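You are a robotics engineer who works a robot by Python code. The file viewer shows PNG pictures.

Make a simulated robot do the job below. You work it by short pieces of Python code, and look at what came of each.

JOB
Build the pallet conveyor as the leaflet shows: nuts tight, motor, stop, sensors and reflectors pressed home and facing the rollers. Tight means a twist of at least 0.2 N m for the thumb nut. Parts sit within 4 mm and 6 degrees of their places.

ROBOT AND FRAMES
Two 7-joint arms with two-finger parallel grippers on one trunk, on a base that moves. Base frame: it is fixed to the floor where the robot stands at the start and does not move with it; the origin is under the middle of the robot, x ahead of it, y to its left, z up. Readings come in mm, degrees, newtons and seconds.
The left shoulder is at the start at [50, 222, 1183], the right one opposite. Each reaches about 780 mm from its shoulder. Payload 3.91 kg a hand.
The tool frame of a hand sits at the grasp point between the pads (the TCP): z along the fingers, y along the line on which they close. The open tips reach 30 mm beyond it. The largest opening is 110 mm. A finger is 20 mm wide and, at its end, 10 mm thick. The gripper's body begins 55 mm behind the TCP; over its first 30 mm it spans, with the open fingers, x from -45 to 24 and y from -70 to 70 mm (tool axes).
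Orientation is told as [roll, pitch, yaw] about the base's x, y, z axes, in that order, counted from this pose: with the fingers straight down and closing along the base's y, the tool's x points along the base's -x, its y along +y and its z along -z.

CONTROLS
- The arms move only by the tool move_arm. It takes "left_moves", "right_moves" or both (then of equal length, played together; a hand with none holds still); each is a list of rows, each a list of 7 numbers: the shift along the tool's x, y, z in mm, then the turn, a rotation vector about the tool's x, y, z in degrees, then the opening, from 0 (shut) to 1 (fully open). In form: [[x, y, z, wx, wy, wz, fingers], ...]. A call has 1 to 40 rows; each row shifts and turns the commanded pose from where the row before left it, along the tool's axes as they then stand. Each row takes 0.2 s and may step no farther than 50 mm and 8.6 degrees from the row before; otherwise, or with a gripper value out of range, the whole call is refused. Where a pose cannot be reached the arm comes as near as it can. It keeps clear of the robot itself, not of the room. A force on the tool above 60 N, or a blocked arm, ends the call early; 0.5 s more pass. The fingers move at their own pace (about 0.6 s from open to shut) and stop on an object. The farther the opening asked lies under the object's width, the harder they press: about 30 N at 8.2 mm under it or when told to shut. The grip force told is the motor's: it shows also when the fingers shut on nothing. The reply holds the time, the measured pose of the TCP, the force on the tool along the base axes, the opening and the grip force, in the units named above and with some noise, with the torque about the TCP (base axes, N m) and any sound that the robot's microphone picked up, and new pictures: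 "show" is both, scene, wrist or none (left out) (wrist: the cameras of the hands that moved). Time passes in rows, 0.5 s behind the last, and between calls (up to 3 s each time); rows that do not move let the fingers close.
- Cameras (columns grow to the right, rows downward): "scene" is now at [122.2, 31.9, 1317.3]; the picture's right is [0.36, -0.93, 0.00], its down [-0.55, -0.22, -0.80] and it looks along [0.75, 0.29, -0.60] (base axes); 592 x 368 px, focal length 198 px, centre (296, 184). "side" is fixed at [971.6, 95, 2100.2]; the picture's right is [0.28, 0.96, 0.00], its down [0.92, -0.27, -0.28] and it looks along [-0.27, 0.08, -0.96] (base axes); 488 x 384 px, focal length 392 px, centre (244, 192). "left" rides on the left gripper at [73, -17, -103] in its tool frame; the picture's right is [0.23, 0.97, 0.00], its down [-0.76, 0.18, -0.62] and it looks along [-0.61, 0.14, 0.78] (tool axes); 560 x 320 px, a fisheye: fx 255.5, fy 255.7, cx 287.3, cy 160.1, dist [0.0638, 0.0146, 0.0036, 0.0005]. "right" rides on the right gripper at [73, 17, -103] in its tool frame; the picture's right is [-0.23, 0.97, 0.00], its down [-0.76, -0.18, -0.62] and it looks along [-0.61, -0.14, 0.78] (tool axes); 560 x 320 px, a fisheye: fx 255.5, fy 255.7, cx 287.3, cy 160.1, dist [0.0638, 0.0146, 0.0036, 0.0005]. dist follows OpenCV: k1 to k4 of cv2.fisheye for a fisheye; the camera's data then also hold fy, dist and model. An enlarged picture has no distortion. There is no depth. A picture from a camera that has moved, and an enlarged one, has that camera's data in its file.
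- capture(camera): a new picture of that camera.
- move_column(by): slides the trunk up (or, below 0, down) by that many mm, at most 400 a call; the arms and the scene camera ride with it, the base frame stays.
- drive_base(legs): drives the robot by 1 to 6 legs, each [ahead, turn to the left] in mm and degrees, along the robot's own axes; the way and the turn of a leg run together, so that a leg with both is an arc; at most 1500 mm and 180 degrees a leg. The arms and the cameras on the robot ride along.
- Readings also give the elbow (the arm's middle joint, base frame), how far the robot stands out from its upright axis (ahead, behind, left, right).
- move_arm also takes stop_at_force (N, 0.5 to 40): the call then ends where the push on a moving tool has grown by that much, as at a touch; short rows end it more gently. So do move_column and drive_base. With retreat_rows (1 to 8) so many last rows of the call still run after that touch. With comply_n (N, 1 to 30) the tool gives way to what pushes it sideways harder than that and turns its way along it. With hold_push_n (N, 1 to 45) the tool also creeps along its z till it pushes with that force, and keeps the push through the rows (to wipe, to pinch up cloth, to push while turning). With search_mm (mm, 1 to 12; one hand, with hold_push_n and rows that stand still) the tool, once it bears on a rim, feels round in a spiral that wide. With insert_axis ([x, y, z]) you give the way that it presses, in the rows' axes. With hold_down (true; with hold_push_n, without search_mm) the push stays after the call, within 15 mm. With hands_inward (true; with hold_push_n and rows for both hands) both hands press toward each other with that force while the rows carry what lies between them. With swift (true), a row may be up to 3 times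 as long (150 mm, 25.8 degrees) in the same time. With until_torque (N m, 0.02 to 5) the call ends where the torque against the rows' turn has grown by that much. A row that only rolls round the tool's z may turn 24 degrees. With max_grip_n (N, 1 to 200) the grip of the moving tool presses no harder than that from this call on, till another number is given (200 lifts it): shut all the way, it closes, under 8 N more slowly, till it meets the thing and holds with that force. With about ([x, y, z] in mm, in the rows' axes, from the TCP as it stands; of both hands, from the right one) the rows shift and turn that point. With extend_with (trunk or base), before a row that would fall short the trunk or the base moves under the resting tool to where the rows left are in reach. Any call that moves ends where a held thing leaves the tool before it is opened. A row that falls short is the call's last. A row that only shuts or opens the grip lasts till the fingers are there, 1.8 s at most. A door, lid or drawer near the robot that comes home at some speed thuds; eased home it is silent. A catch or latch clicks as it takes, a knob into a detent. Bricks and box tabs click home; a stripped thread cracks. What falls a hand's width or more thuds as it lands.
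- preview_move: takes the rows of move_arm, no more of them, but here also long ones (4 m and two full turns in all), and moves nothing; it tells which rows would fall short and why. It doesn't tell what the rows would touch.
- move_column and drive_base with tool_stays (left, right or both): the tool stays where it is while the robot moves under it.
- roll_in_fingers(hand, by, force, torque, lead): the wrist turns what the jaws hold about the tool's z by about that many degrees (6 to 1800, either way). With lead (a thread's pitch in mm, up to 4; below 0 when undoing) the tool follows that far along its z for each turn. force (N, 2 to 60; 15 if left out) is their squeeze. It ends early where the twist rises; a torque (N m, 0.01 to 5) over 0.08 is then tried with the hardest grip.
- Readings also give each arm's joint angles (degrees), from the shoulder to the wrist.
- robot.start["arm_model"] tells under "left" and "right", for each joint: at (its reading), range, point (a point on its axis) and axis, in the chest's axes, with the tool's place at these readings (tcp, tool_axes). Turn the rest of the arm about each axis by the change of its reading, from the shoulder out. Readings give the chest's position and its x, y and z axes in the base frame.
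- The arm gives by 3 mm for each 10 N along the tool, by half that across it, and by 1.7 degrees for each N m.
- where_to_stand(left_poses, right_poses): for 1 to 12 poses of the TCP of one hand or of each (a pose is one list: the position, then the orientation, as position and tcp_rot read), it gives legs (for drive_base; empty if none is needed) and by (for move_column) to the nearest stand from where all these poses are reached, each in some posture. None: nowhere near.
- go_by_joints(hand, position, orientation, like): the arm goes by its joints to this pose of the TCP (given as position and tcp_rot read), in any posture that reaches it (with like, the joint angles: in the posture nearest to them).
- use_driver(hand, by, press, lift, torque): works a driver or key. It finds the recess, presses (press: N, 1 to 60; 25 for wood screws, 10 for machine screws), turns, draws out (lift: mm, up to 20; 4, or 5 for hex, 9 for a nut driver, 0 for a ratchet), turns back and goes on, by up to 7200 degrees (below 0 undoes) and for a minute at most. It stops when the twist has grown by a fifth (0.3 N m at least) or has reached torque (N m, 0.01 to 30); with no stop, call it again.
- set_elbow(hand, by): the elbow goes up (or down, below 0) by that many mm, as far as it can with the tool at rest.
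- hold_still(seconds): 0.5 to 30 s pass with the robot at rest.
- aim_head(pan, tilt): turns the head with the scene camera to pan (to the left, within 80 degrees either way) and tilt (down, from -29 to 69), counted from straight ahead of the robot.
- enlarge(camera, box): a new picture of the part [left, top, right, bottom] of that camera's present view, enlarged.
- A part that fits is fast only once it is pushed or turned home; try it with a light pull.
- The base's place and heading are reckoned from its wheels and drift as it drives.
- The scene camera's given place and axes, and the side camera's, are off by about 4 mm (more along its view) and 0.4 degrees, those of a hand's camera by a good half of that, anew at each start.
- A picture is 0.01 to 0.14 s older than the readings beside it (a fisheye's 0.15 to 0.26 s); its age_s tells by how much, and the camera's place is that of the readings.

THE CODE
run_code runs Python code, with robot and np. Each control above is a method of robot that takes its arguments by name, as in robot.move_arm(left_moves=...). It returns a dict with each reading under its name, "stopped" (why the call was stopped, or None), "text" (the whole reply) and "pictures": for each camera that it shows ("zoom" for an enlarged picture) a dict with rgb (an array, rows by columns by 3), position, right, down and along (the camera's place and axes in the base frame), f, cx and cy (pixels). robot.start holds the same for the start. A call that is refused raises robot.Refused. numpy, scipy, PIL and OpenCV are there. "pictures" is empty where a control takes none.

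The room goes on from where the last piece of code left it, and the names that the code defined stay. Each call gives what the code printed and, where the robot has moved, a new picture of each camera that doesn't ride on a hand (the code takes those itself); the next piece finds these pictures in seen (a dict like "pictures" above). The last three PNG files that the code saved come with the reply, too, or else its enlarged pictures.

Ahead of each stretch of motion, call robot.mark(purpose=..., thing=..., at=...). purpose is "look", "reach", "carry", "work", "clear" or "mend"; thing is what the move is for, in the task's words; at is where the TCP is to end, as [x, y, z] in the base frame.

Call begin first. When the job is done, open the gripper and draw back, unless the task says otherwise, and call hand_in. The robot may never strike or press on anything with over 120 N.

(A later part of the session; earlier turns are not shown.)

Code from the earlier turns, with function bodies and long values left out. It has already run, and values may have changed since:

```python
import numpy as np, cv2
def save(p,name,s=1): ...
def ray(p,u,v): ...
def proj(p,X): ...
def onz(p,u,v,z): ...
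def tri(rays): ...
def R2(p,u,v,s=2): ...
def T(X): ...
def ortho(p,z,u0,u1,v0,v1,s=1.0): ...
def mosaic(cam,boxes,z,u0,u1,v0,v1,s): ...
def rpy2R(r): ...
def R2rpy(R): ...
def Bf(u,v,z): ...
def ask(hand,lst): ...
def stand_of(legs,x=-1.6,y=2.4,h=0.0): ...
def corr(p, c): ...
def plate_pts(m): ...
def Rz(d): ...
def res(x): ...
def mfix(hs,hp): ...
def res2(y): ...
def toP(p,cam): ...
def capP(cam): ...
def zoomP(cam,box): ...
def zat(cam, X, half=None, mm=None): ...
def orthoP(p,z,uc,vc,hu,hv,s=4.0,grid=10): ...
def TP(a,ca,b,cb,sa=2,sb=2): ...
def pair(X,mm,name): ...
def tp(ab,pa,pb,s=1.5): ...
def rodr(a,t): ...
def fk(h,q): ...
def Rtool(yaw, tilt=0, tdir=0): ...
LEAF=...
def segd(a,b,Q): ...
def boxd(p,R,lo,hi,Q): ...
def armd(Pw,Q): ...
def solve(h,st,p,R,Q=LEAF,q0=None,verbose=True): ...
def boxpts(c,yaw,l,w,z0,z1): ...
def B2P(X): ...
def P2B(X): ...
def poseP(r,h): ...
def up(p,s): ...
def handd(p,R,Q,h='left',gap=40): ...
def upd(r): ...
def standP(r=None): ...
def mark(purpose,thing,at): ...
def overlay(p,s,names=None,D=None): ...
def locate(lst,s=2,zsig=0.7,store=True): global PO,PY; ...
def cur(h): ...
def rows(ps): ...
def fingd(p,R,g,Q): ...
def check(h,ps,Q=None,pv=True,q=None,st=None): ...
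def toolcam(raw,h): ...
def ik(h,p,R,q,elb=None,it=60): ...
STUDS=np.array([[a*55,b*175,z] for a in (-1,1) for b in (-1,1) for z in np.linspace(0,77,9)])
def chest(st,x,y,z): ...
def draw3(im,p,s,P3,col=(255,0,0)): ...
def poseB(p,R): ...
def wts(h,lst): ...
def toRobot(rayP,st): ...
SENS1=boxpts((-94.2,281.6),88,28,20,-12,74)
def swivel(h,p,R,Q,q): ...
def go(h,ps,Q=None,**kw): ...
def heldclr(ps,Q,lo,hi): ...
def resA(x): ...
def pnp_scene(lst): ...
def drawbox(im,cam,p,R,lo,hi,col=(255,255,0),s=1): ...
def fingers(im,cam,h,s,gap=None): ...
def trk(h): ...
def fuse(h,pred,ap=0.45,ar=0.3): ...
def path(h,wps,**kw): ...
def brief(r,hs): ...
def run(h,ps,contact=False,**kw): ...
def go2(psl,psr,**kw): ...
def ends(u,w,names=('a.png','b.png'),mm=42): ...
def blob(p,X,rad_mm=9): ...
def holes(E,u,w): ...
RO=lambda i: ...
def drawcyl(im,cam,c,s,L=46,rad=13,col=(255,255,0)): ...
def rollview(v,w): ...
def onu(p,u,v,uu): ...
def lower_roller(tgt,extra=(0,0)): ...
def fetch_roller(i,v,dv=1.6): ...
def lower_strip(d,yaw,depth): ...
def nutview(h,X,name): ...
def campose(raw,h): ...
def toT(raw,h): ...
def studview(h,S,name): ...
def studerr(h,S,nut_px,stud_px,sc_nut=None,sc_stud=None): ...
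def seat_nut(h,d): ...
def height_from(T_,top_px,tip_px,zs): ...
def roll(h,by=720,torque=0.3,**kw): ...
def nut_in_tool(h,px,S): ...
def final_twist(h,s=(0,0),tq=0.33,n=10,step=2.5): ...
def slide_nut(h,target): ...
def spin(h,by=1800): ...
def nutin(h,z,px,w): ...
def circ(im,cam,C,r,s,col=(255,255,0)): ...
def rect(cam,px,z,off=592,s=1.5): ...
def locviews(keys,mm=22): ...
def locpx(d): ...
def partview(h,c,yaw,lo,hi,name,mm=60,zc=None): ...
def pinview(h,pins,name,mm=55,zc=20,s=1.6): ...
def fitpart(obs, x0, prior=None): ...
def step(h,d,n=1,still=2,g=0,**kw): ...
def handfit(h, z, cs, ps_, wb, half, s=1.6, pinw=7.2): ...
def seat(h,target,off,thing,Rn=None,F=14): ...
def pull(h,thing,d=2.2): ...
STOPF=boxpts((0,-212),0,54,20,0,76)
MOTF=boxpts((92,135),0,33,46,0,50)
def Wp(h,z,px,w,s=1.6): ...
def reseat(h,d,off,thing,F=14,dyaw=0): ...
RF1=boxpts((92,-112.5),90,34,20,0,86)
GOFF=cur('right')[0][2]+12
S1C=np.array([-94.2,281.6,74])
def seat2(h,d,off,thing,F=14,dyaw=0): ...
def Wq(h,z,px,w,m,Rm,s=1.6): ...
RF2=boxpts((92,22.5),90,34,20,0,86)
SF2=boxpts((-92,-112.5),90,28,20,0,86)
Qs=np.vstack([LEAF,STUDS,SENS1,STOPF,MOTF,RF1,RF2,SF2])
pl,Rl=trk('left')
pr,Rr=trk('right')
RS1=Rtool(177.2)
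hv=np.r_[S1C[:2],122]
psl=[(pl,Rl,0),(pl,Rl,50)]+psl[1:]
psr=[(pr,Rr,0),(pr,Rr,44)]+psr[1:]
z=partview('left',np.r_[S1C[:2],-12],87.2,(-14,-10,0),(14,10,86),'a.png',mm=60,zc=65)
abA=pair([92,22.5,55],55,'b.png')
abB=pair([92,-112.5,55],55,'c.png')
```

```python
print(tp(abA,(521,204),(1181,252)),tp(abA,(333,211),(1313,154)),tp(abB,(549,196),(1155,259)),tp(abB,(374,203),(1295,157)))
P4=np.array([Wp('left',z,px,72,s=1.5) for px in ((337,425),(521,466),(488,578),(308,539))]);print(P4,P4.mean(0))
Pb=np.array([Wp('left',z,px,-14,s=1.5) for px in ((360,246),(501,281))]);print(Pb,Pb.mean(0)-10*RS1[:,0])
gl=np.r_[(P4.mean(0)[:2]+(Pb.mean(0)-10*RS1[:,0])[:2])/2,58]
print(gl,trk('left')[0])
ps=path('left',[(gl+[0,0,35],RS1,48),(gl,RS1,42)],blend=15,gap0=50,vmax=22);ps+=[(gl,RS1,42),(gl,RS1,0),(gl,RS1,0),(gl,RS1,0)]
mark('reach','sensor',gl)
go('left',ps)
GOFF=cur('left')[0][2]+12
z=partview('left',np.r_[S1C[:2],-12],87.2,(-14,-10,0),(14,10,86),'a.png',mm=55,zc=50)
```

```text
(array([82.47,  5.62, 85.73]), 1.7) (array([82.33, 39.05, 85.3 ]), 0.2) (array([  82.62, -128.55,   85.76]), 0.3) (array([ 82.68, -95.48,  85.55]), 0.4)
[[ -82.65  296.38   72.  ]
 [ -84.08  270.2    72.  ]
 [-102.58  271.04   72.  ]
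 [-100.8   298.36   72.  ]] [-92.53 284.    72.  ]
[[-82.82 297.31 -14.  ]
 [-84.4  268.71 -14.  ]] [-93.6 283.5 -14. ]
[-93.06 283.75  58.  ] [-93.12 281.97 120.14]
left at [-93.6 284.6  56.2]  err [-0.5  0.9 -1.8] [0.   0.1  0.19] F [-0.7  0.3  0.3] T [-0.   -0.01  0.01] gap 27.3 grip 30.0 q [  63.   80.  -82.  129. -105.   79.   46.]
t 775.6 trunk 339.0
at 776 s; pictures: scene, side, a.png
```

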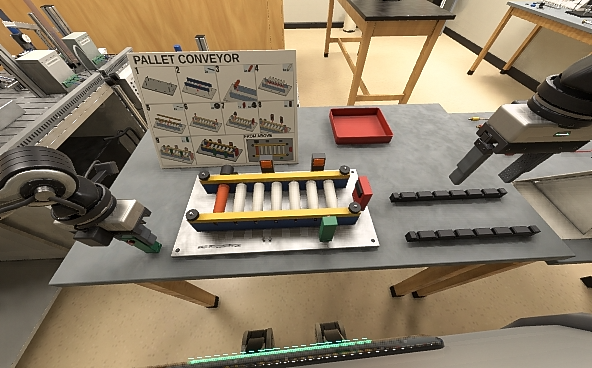

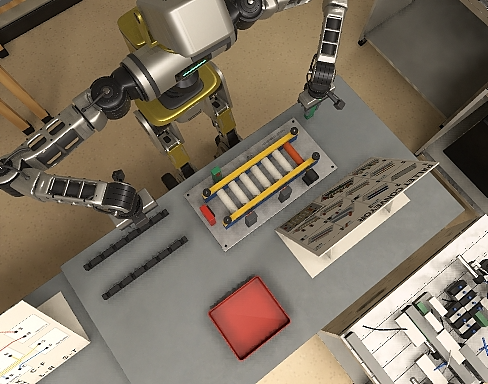

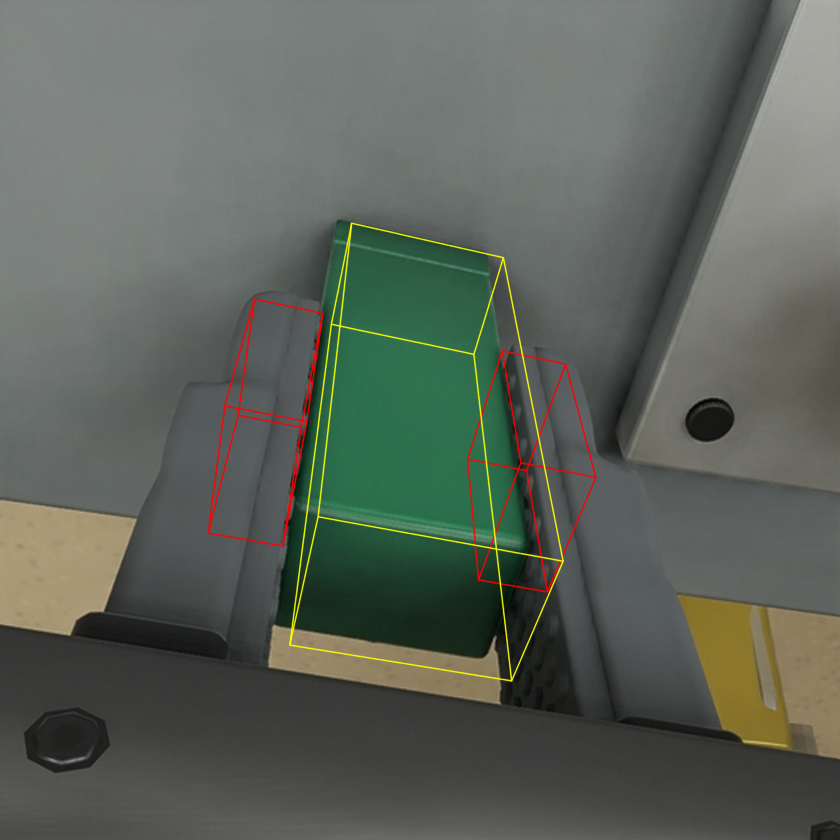

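```python
p0,Rc=trk('left');hl=np.array([-91.5,22.5,GOFF+42])
ps=path('left',[(np.r_[p0[:2]+[0,-8],GOFF+88],Rtool(150),0),(np.array([-88,150,GOFF+92]),Rtool(80),0),(np.r_[hl[:2],GOFF+72],Rtool(6),0),(hl,Rtool(0),0)],blend=30,gap0=0,vmax=30,ease=(3,3))
Qs=np.vstack([LEAF,STUDS,STOPF,MOTF,RF1,RF2,SF2,boxpts((-55,0),90,370,16,0,59)])
check('left',ps,Qs,pv=False);print(heldclr(ps,Qs,(-17,-14,-18),(11,14,69)))
print([(p.round(0).tolist(),round(R2rpy(R)[2])) for p,R,g in ps][:7])
mark('carry','sensor',hl)
r=go('left',ps)
if not r['stopped']:
    z=pinview('left',['g1a','g1b'],'a.png',mm=45,zc=22)
    ab=pair([-92,22.5,30],40,'b.png')
```

```text
left 26 rows; ik err 0.0; clr arm 163@0 hand 65@0 fing 30@25 q end [  76.   26.  -86.  125. -101.   96.  -84.] elbow [-82. 310. 275.] q7 rng -84.0 44.0
[87, 86, 85, 83, 80, 77, 71, 63, 54, 45, 34, 25, 24, 24, 23, 32, 37, 31, 26, 24, 27, 30, 37, 25, 15, 14, 14]
[([-93.0, 284.0, 57.0], 177), ([-93.0, 284.0, 64.0], 175), ([-93.0, 282.0, 78.0], 171), ([-93.0, 281.0, 99.0], 166), ([-93.0, 278.0, 128.0], 158), ([-93.0, 272.0, 146.0], 150), ([-93.0, 261.0, 154.0], 142)]
left at [-90.8  24.3 111.4]  err [0.7 1.8 1.2] [-0.1   0.2   0.09] F [ 0.6  0.1 -0.8] T [-0.01  0.02  0.03] gap 26.9 grip 30.0 q [ 78.  26. -86. 124. -99.  95. -84.]
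t 781.1 trunk 336.0
at 781 s; pictures: scene, side, a.png, b.png
```

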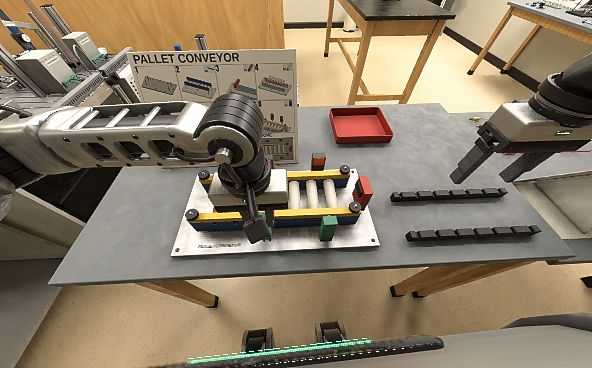

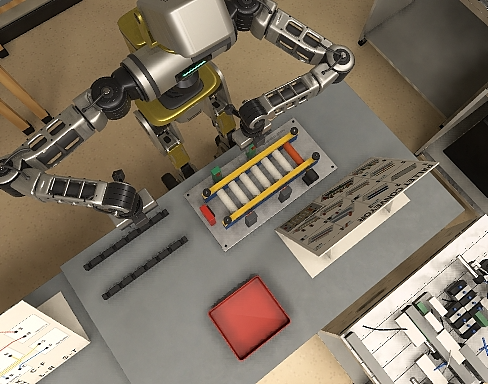

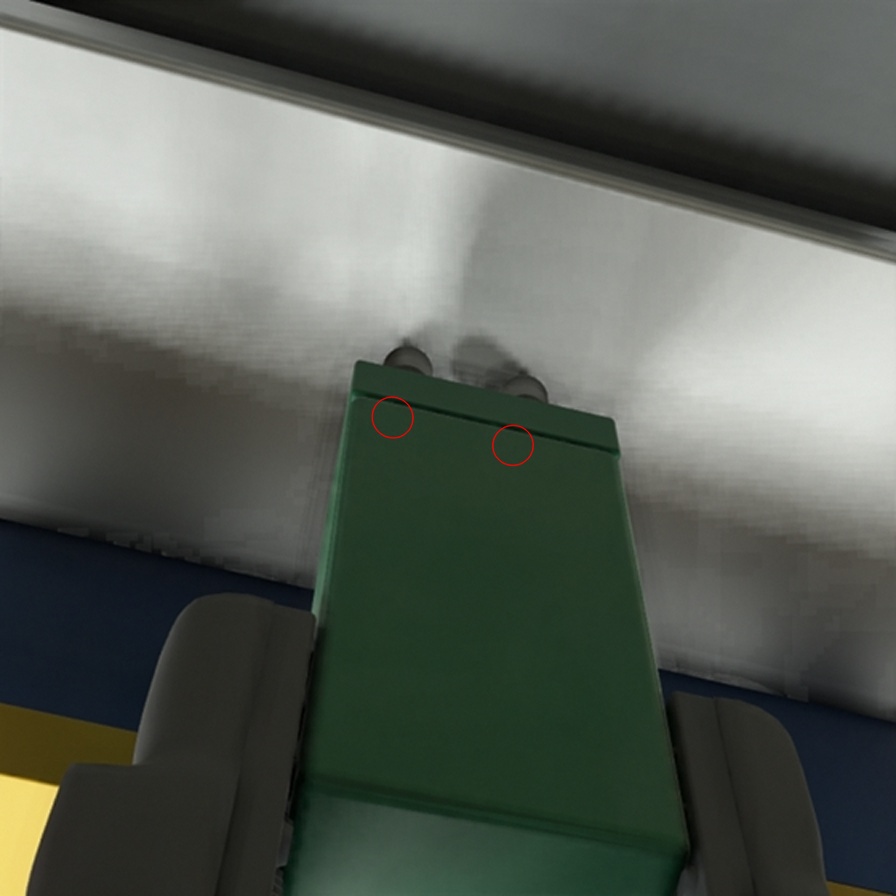

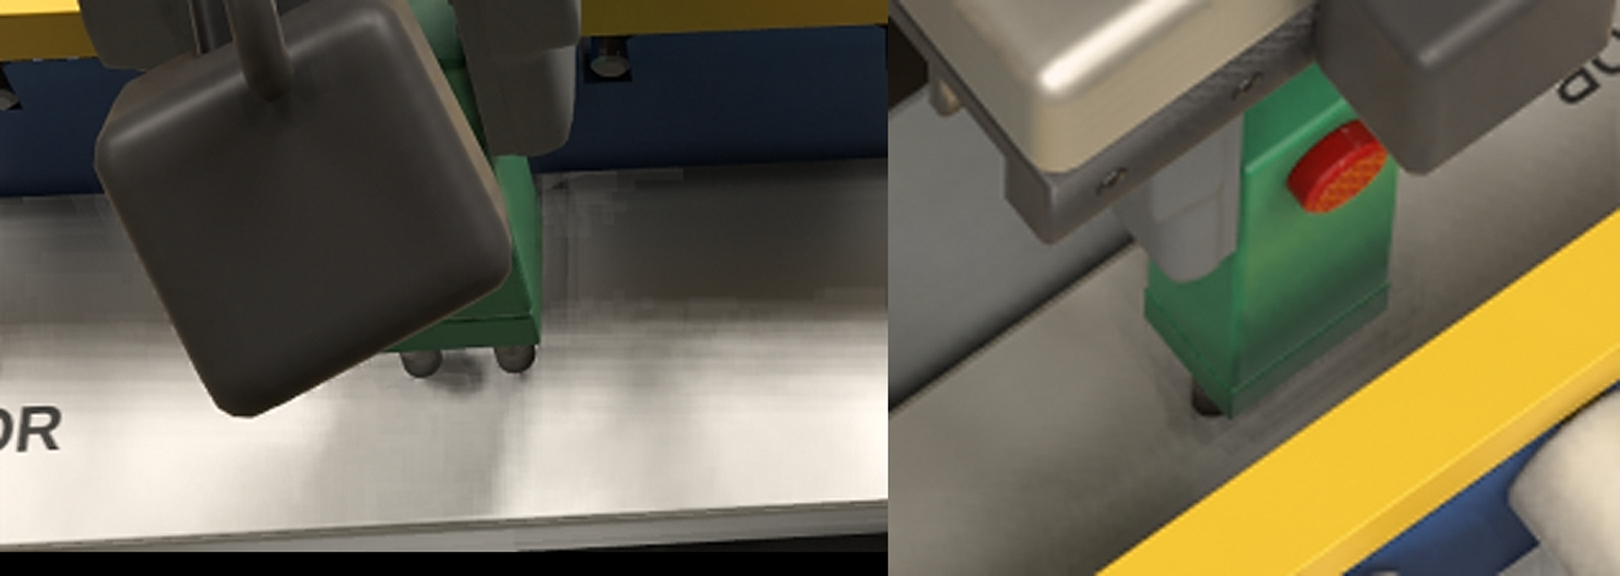

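```python
a,b=ab
xs=fitpart([(a,(-10,-14,0),538/1.5,344/1.5),(b,(10,14,0),1388/1.5-592,309/1.5),(b,(10,-14,0),1231/1.5-592,419/1.5),(b,(-10,-14,0),1145/1.5-592,314/1.5)],[-92,22,30,0])
m=cur('left')[0];print(m,'GOFF then',GOFF,'now',m[2]-xs[2])
for wb in (xs[2],xs[2]-2):
    c1,c2,e=Wp('left',z,(357,360),wb),Wp('left',z,(614,419),wb),Wp('left',z,(448,145),0);print(c1,c2,np.linalg.norm(c1-c2),(c1[0]+c2[0])/2-e[0],(c1+c2)/2+[10,0,0])
print('pins',Wp('left',z,(408,369),0),Wp('left',z,(525,398),0),onz(a,421/1.5,359/1.5,0),onz(a,516/1.5,355/1.5,0))
# top of the sensor in the hand camera
for wt in (xs[2]+86,): print(Wp('left',z,(300,795),wt),Wp('left',z,(690,860),wt))
```

```text
fit [-90.52  23.59  24.46   0.37] res [-0.32 -0.06  0.26 -0.22 -0.17  0.34 -0.38  0.04]
[-90.82  24.28 111.37] GOFF then 68.17482883206787 now 86.91416721361531
[-102.51    9.7    24.46] [-102.64   36.89   24.46] 27.18585273421704 16.541021162457184 [-92.57  23.3   24.46]
[-101.86    9.72   22.46] [-101.99   37.19   22.46] 27.470721975649422 17.187974685266056 [-91.93  23.45  22.46]
pins [-94.92  15.8    0.  ] [-94.75  29.77   0.  ] [-91.92  29.36   0.  ] [-92.02  15.11   0.  ]
[-101.99   10.62  110.46] [-102.96   37.01  110.46]
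at 781 s; pictures: none, as the robot has not moved
```

```python
GOFF=86.9
p0,Rc=trk('left');m=cur('left')[0]
g=np.r_[(p0[:2]+m[:2])/2+[-1.8,-0.9],GOFF+12]
ps=[(p0,Rc,0),(np.r_[g[:2],(p0[2]+g[2])/2],Rc,0),(g+[0,0,1.5],Rc,0),(g,Rc,0)]
mark('carry','sensor',np.r_[g[:2],GOFF])
run('left',ps)
z=pinview('left',['g1a','g1b'],'a.png',mm=45,zc=15)
ab=pair([-92,22.5,12],28,'b.png')
```

```text
left at [-93.9  24.5  99. ]  err [-1.1  1.6  0.1] [-0.07  0.24  0.27] F [-0.1 -0.2 -0.9] T [0.01 0.02 0.03] gap 26.9 grip 30.0 q [  77.   26.  -88.  124. -102.   94.  -84.]
t 782.0 trunk 336.0
at 782 s; pictures: scene, side, a.png, b.png
```

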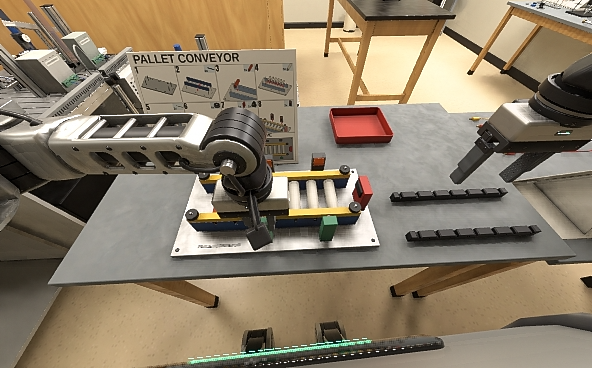

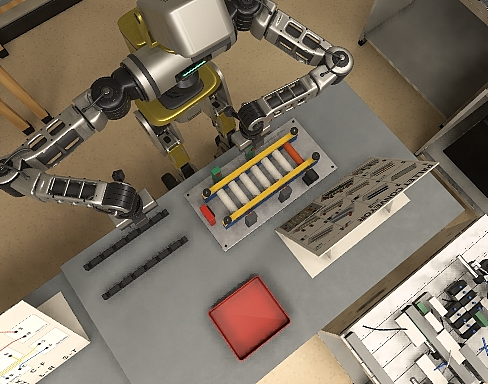

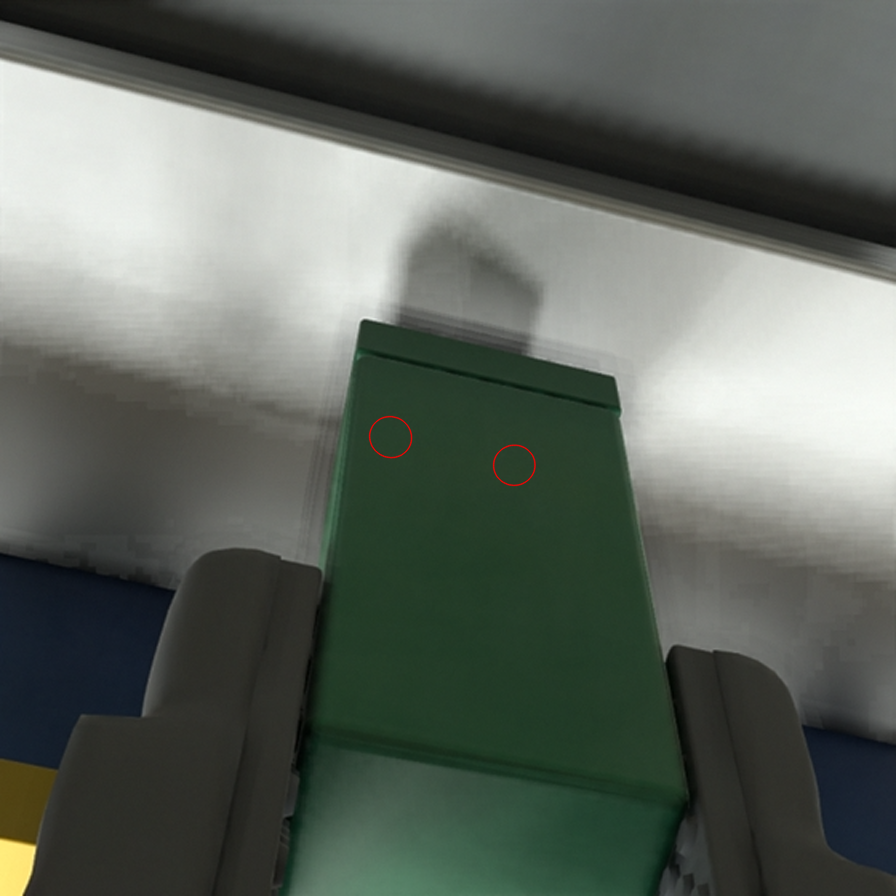

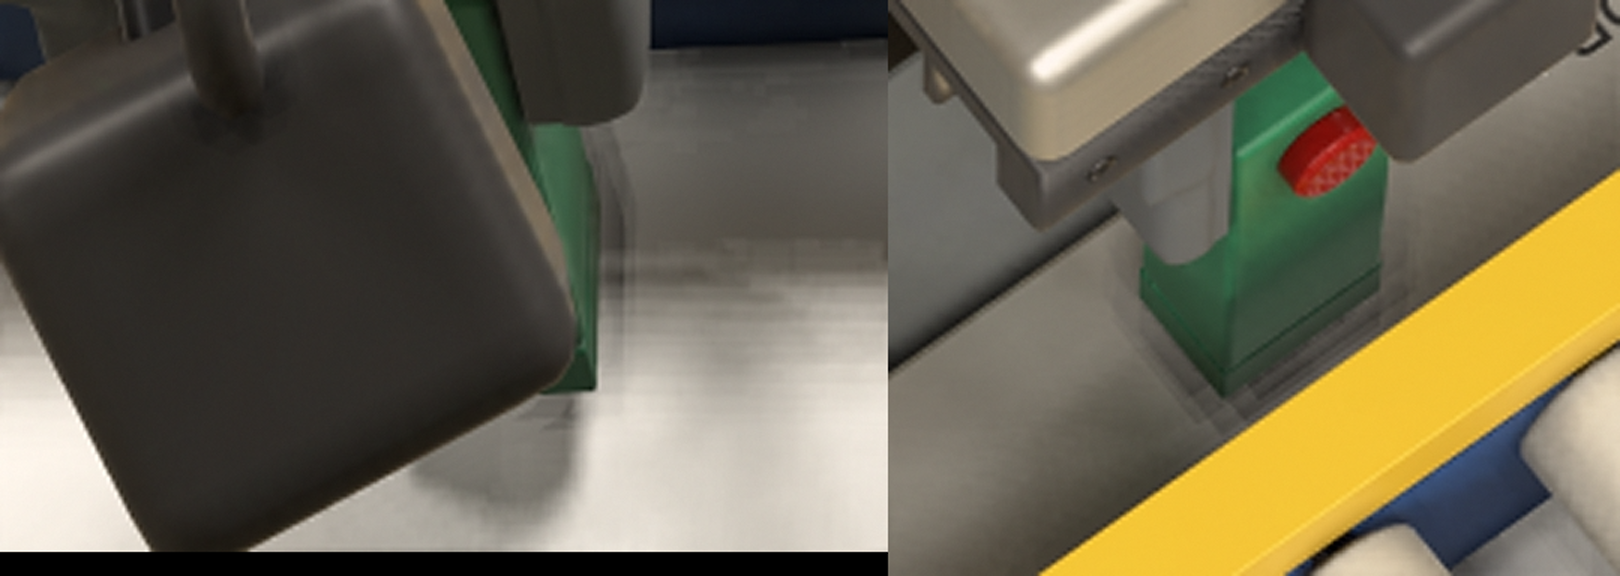

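```python
a,b=ab
xs=fitpart([(a,(-10,-14,0),596/1.5,391/1.5),(b,(10,14,0),1380/1.5-592,289/1.5),(b,(10,-14,0),1225/1.5-592,399/1.5),(b,(-10,-14,0),1140/1.5-592,295/1.5)],[-92,22,12,0])
m=cur('left')[0];print(m,trk('left')[0],'now',m[2]-xs[2])
for wb in (xs[2],):
    c1,c2,e=Wp('left',z,(362,319),wb),Wp('left',z,(616,377),wb),Wp('left',z,(448,171),0);print(c1,c2,np.linalg.norm(c1-c2),(c1[0]+c2[0])/2-e[0],(c1+c2)/2+[10,0,0])
```

```text
fit [-93.13  22.62  10.12   0.49] res [-0.19 -0.03  0.32 -0.17 -0.13  0.28 -0.37  0.  ]
[-93.88  24.54  98.97] [-93.29  23.63  98.93] now 88.85550625317508
[-105.06    9.87   10.12] [-105.32   37.45   10.12] 27.578737237715 13.68364821753238 [-95.19  23.66  10.12]
at 782 s; pictures: none, as the robot has not moved
```

```python
r=seat2('left',np.array([1.05,-0.4]),87.5,'sensor',dyaw=-0.3)
z=pinview('left',['g1a','g1b'],'a.png',mm=45,zc=15)
ab=pair([-92,22.5,12],28,'b.png')
```

```text
left at [-92.6  21.7  90. ]  err [-0.4 -1.5  8. ] [ 0.35 -0.03 -0.11] F [-3.1  0.9 -0.3] T [-0.03 -0.03  0.03] gap 26.9 grip 29.8 q [  76.   25.  -89.  124. -103.   93.  -85.]
t 784.5 trunk 336.0 heard: snap stopped in row 10 (left hand): the force on the tool changed by as much as was asked; the commanded pose now lies on the row's line, as far along as the tool got
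bottom 2.4748288320678284
at 785 s; pictures: scene, side, a.png, b.png
```

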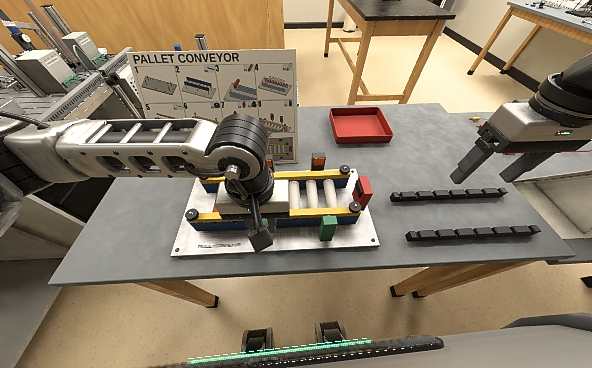

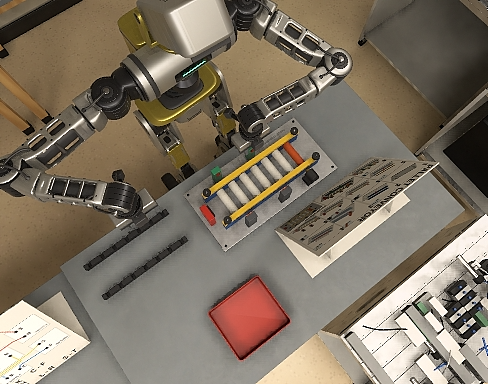

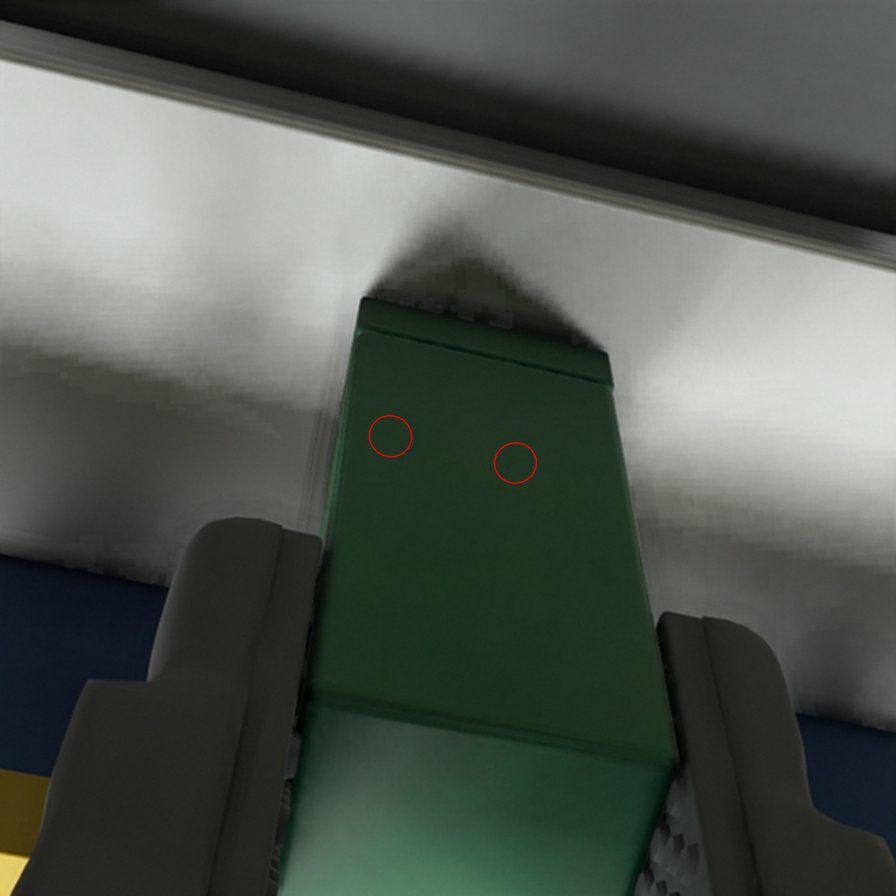

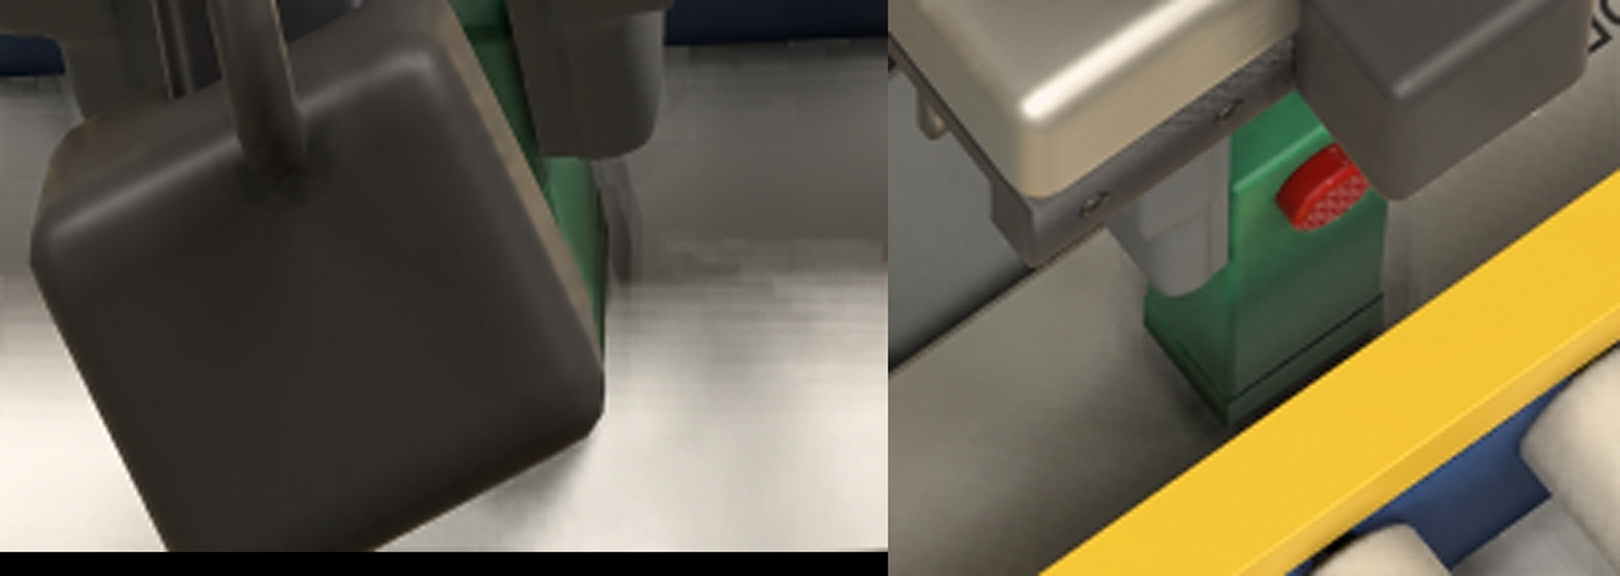

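```python
r=pull('left','sensor',2.5)
if cur('left')[0][2]<91 and r['left_ft_force'][2]<-1.5:
    p0,Rc=trk('left');e=np.array([-70,310,205])
    ps=path('left',[(np.r_[p0[:2],165],Rc,46),(e,Rtool(0),80)],blend=30,gap0=46,vmax=42);ps=[(p0,Rc,0),(p0,Rc,46)]+ps[1:]
    mark('clear','sensor',e)
    go('left',ps,np.vstack([Qs,boxpts((-92,22.5),90,28,20,0,86)]))
    save(zat('scene',[0,0,40],mm=165),'a.png',2.4);save(zat('side',[0,0,40],mm=235),'b.png',2.6)
    save(zat('scene',[230,140,120],mm=170),'c.png',2.4)
```

```text
left at [-92.6  21.7  90. ]  err [ 0.   0.  -2.5] [ 0.25 -0.02 -0.08] F [-3.   1.1 -4.5] T [ 0.17 -0.14  0.05] gap 26.9 grip 30.1 q [  76.   25.  -89.  124. -103.   93.  -85.]
t 784.9 trunk 336.0
rise 0.0
left 12 rows; ik err 0.0; clr arm 148@0 hand 61@0 fing 8@0 q end [  83.   81.  -70.  125.  -83.  102. -138.] elbow [-293.  483.  335.] q7 rng -138.0 -83.0
left at [-69.9 310.8 203.6]  err [ 0.1  0.8 -1.4] [-0.3  -0.3  -0.01] F [-0.2  0.1  0.3] T [-0.01 -0.02 -0.01] gap 80.4 grip 0.0 q [  81.   81.  -68.  125.  -83.  101. -138.]
t 788.7 trunk 336.0
at 789 s; pictures: scene, side, a.png, b.png, c.png
```

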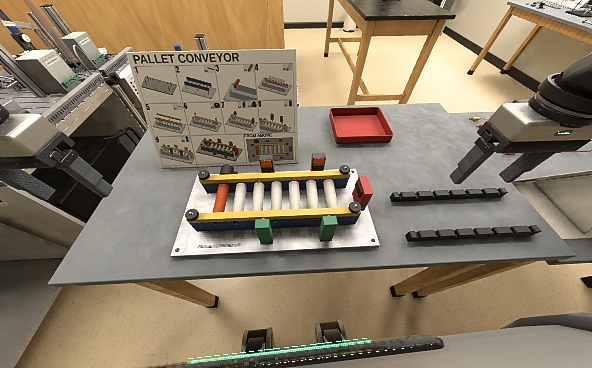

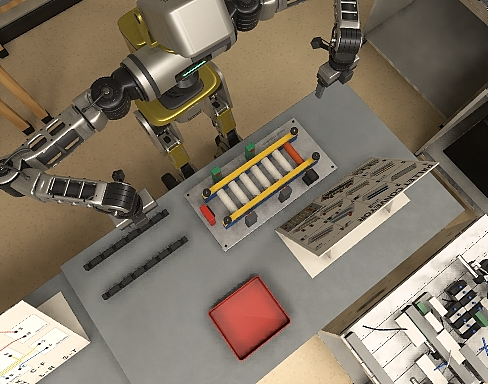

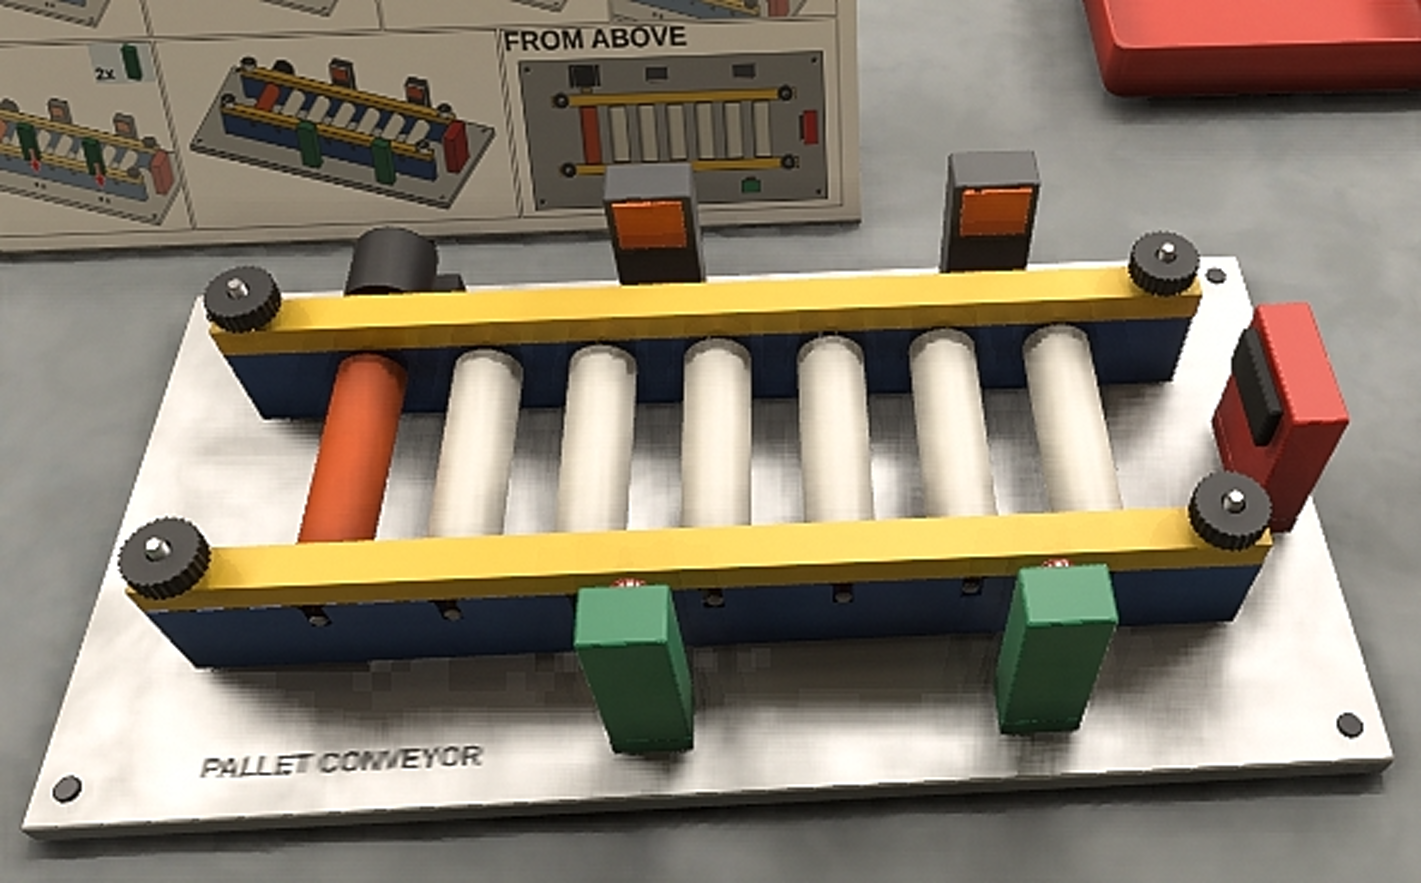

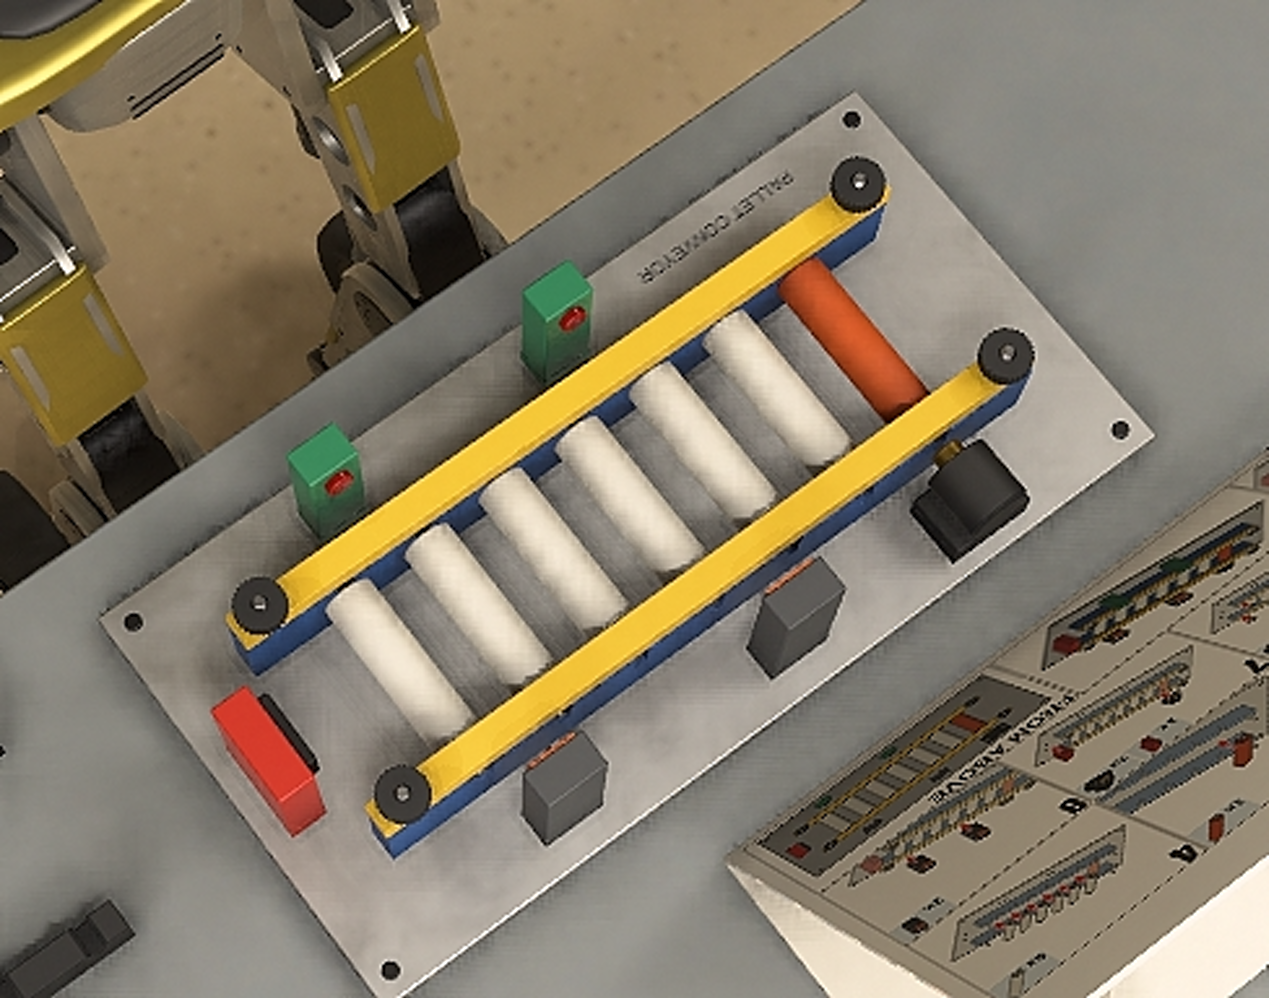

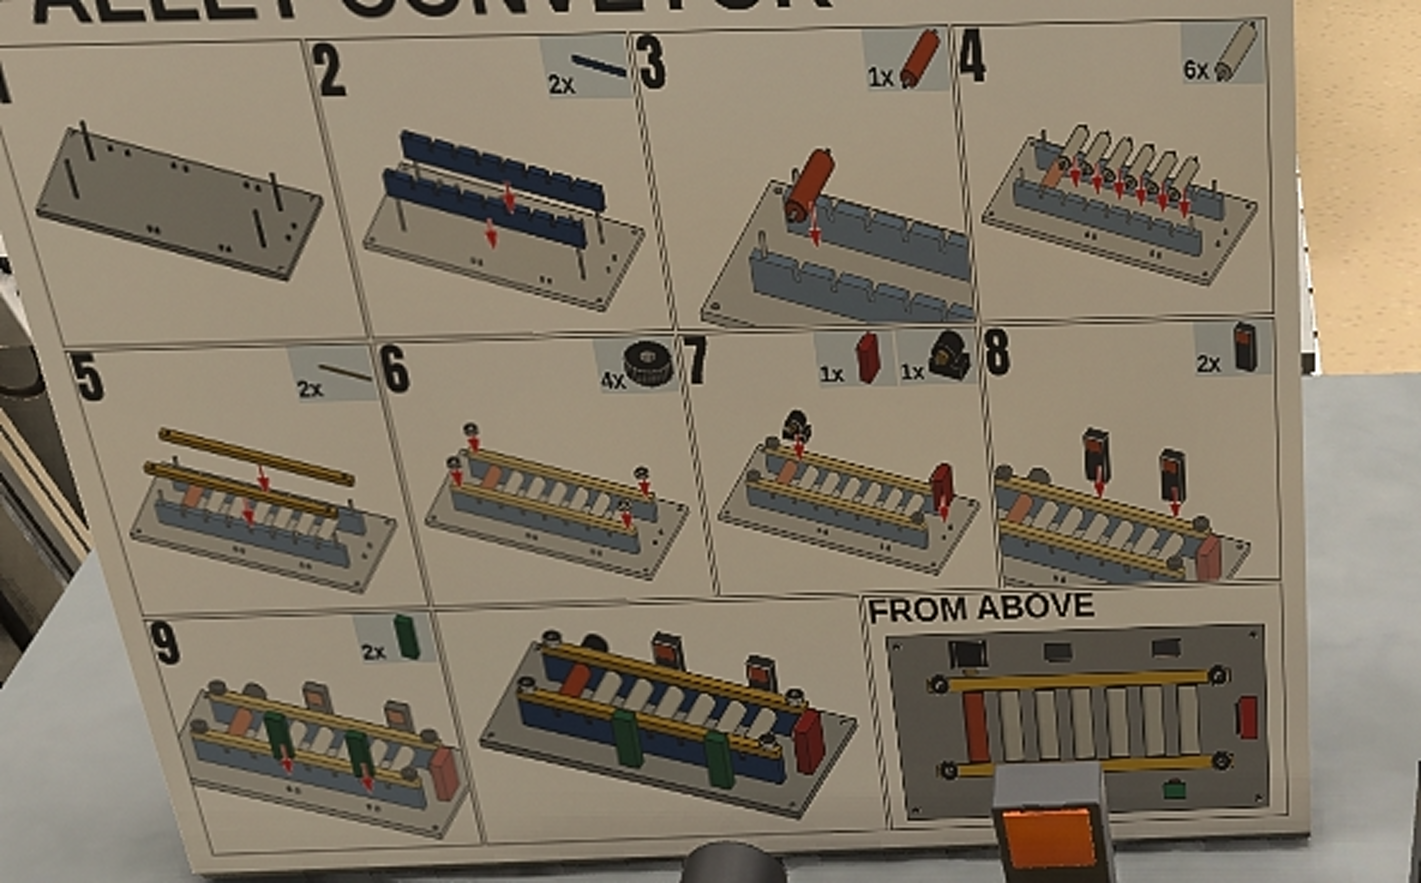

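```python
def chk(c,lo,hi,mm,nut=False):
    out=[]
    for cam in ('scene','side'):
        z=zat(cam,np.array(c)+[0,0,(lo[2]+hi[2])/2],mm=mm);im=z['rgb'].copy()
        if nut: circ(im,z,np.r_[c[:2],73.2],13,1)
        else: drawbox(im,z,np.array(c,float),np.eye(3),lo,hi,(255,255,0),1)
        H,W=im.shape[:2];o=np.zeros((368,400,3),np.uint8);s=im[:368,W//2-200:W//2+200];o[:s.shape[0],:s.shape[1]]=s;out.append(o)
    return np.hstack(out)
save(np.hstack([chk([-92,22.5,0],(-10,-14,0),(10,14,86),48),chk([-92,-112.5,0],(-10,-14,0),(10,14,86),48)]),'a.png')
N=[chk([u,v,0],(0,0,60),(0,0,76),24,True) for u in (55,-55) for v in (175,-175)]
save(np.vstack([np.hstack(N[:2]),np.hstack(N[2:])]),'b.png')
```

```text
at 789 s; pictures: a.png, b.png
```

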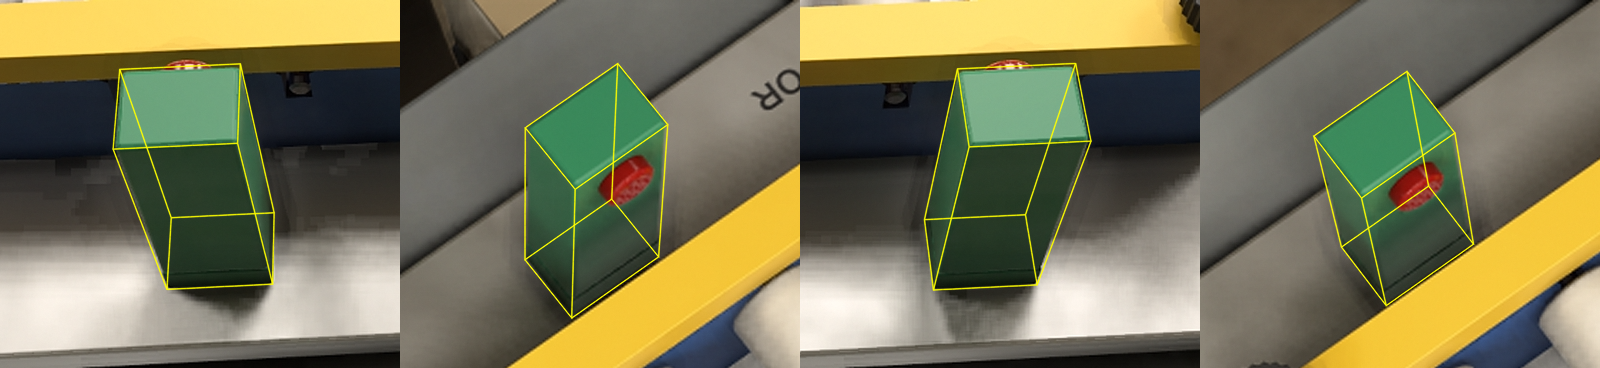

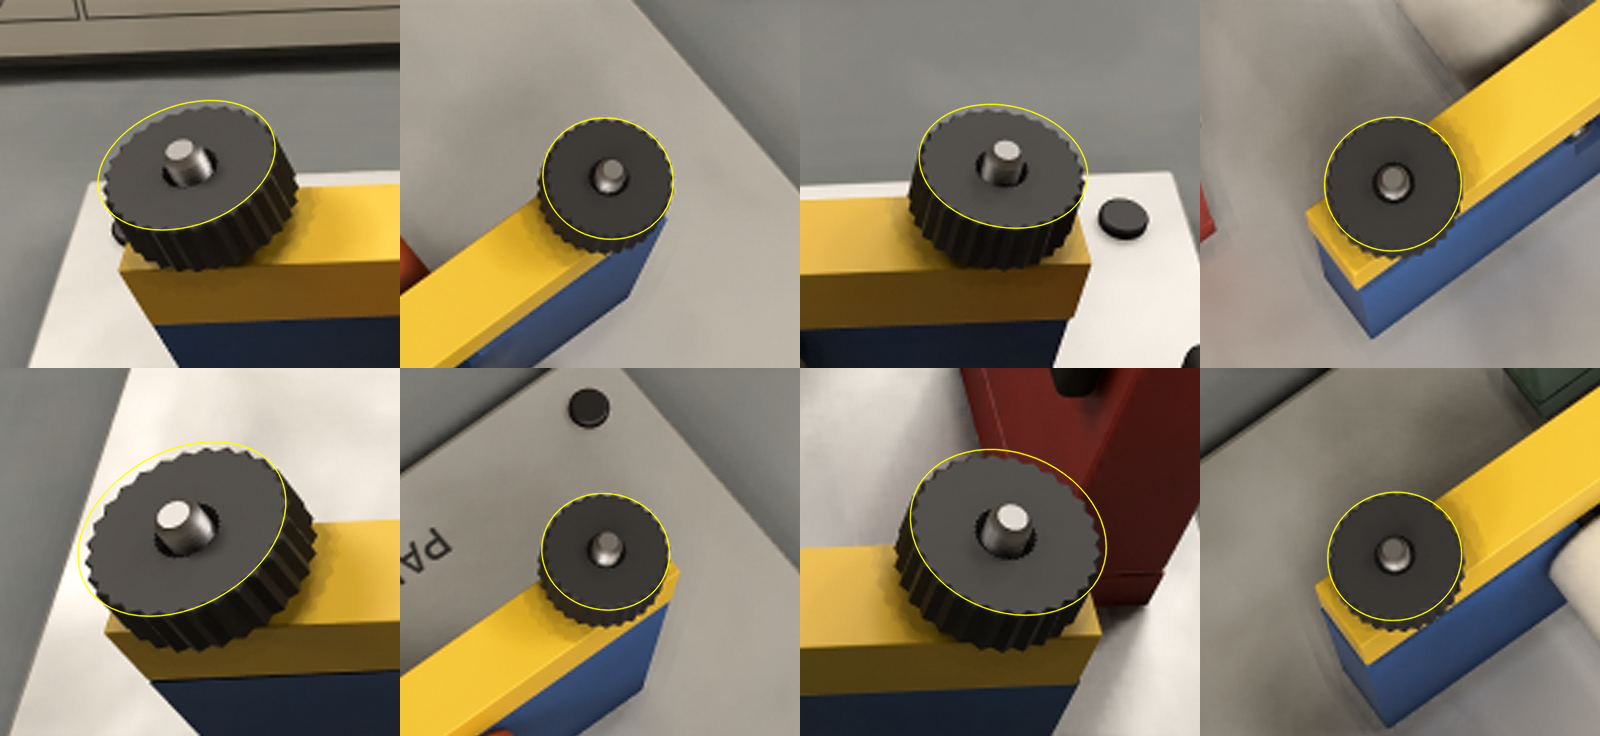

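Request:
hand_in()

```text
Handed in.
```

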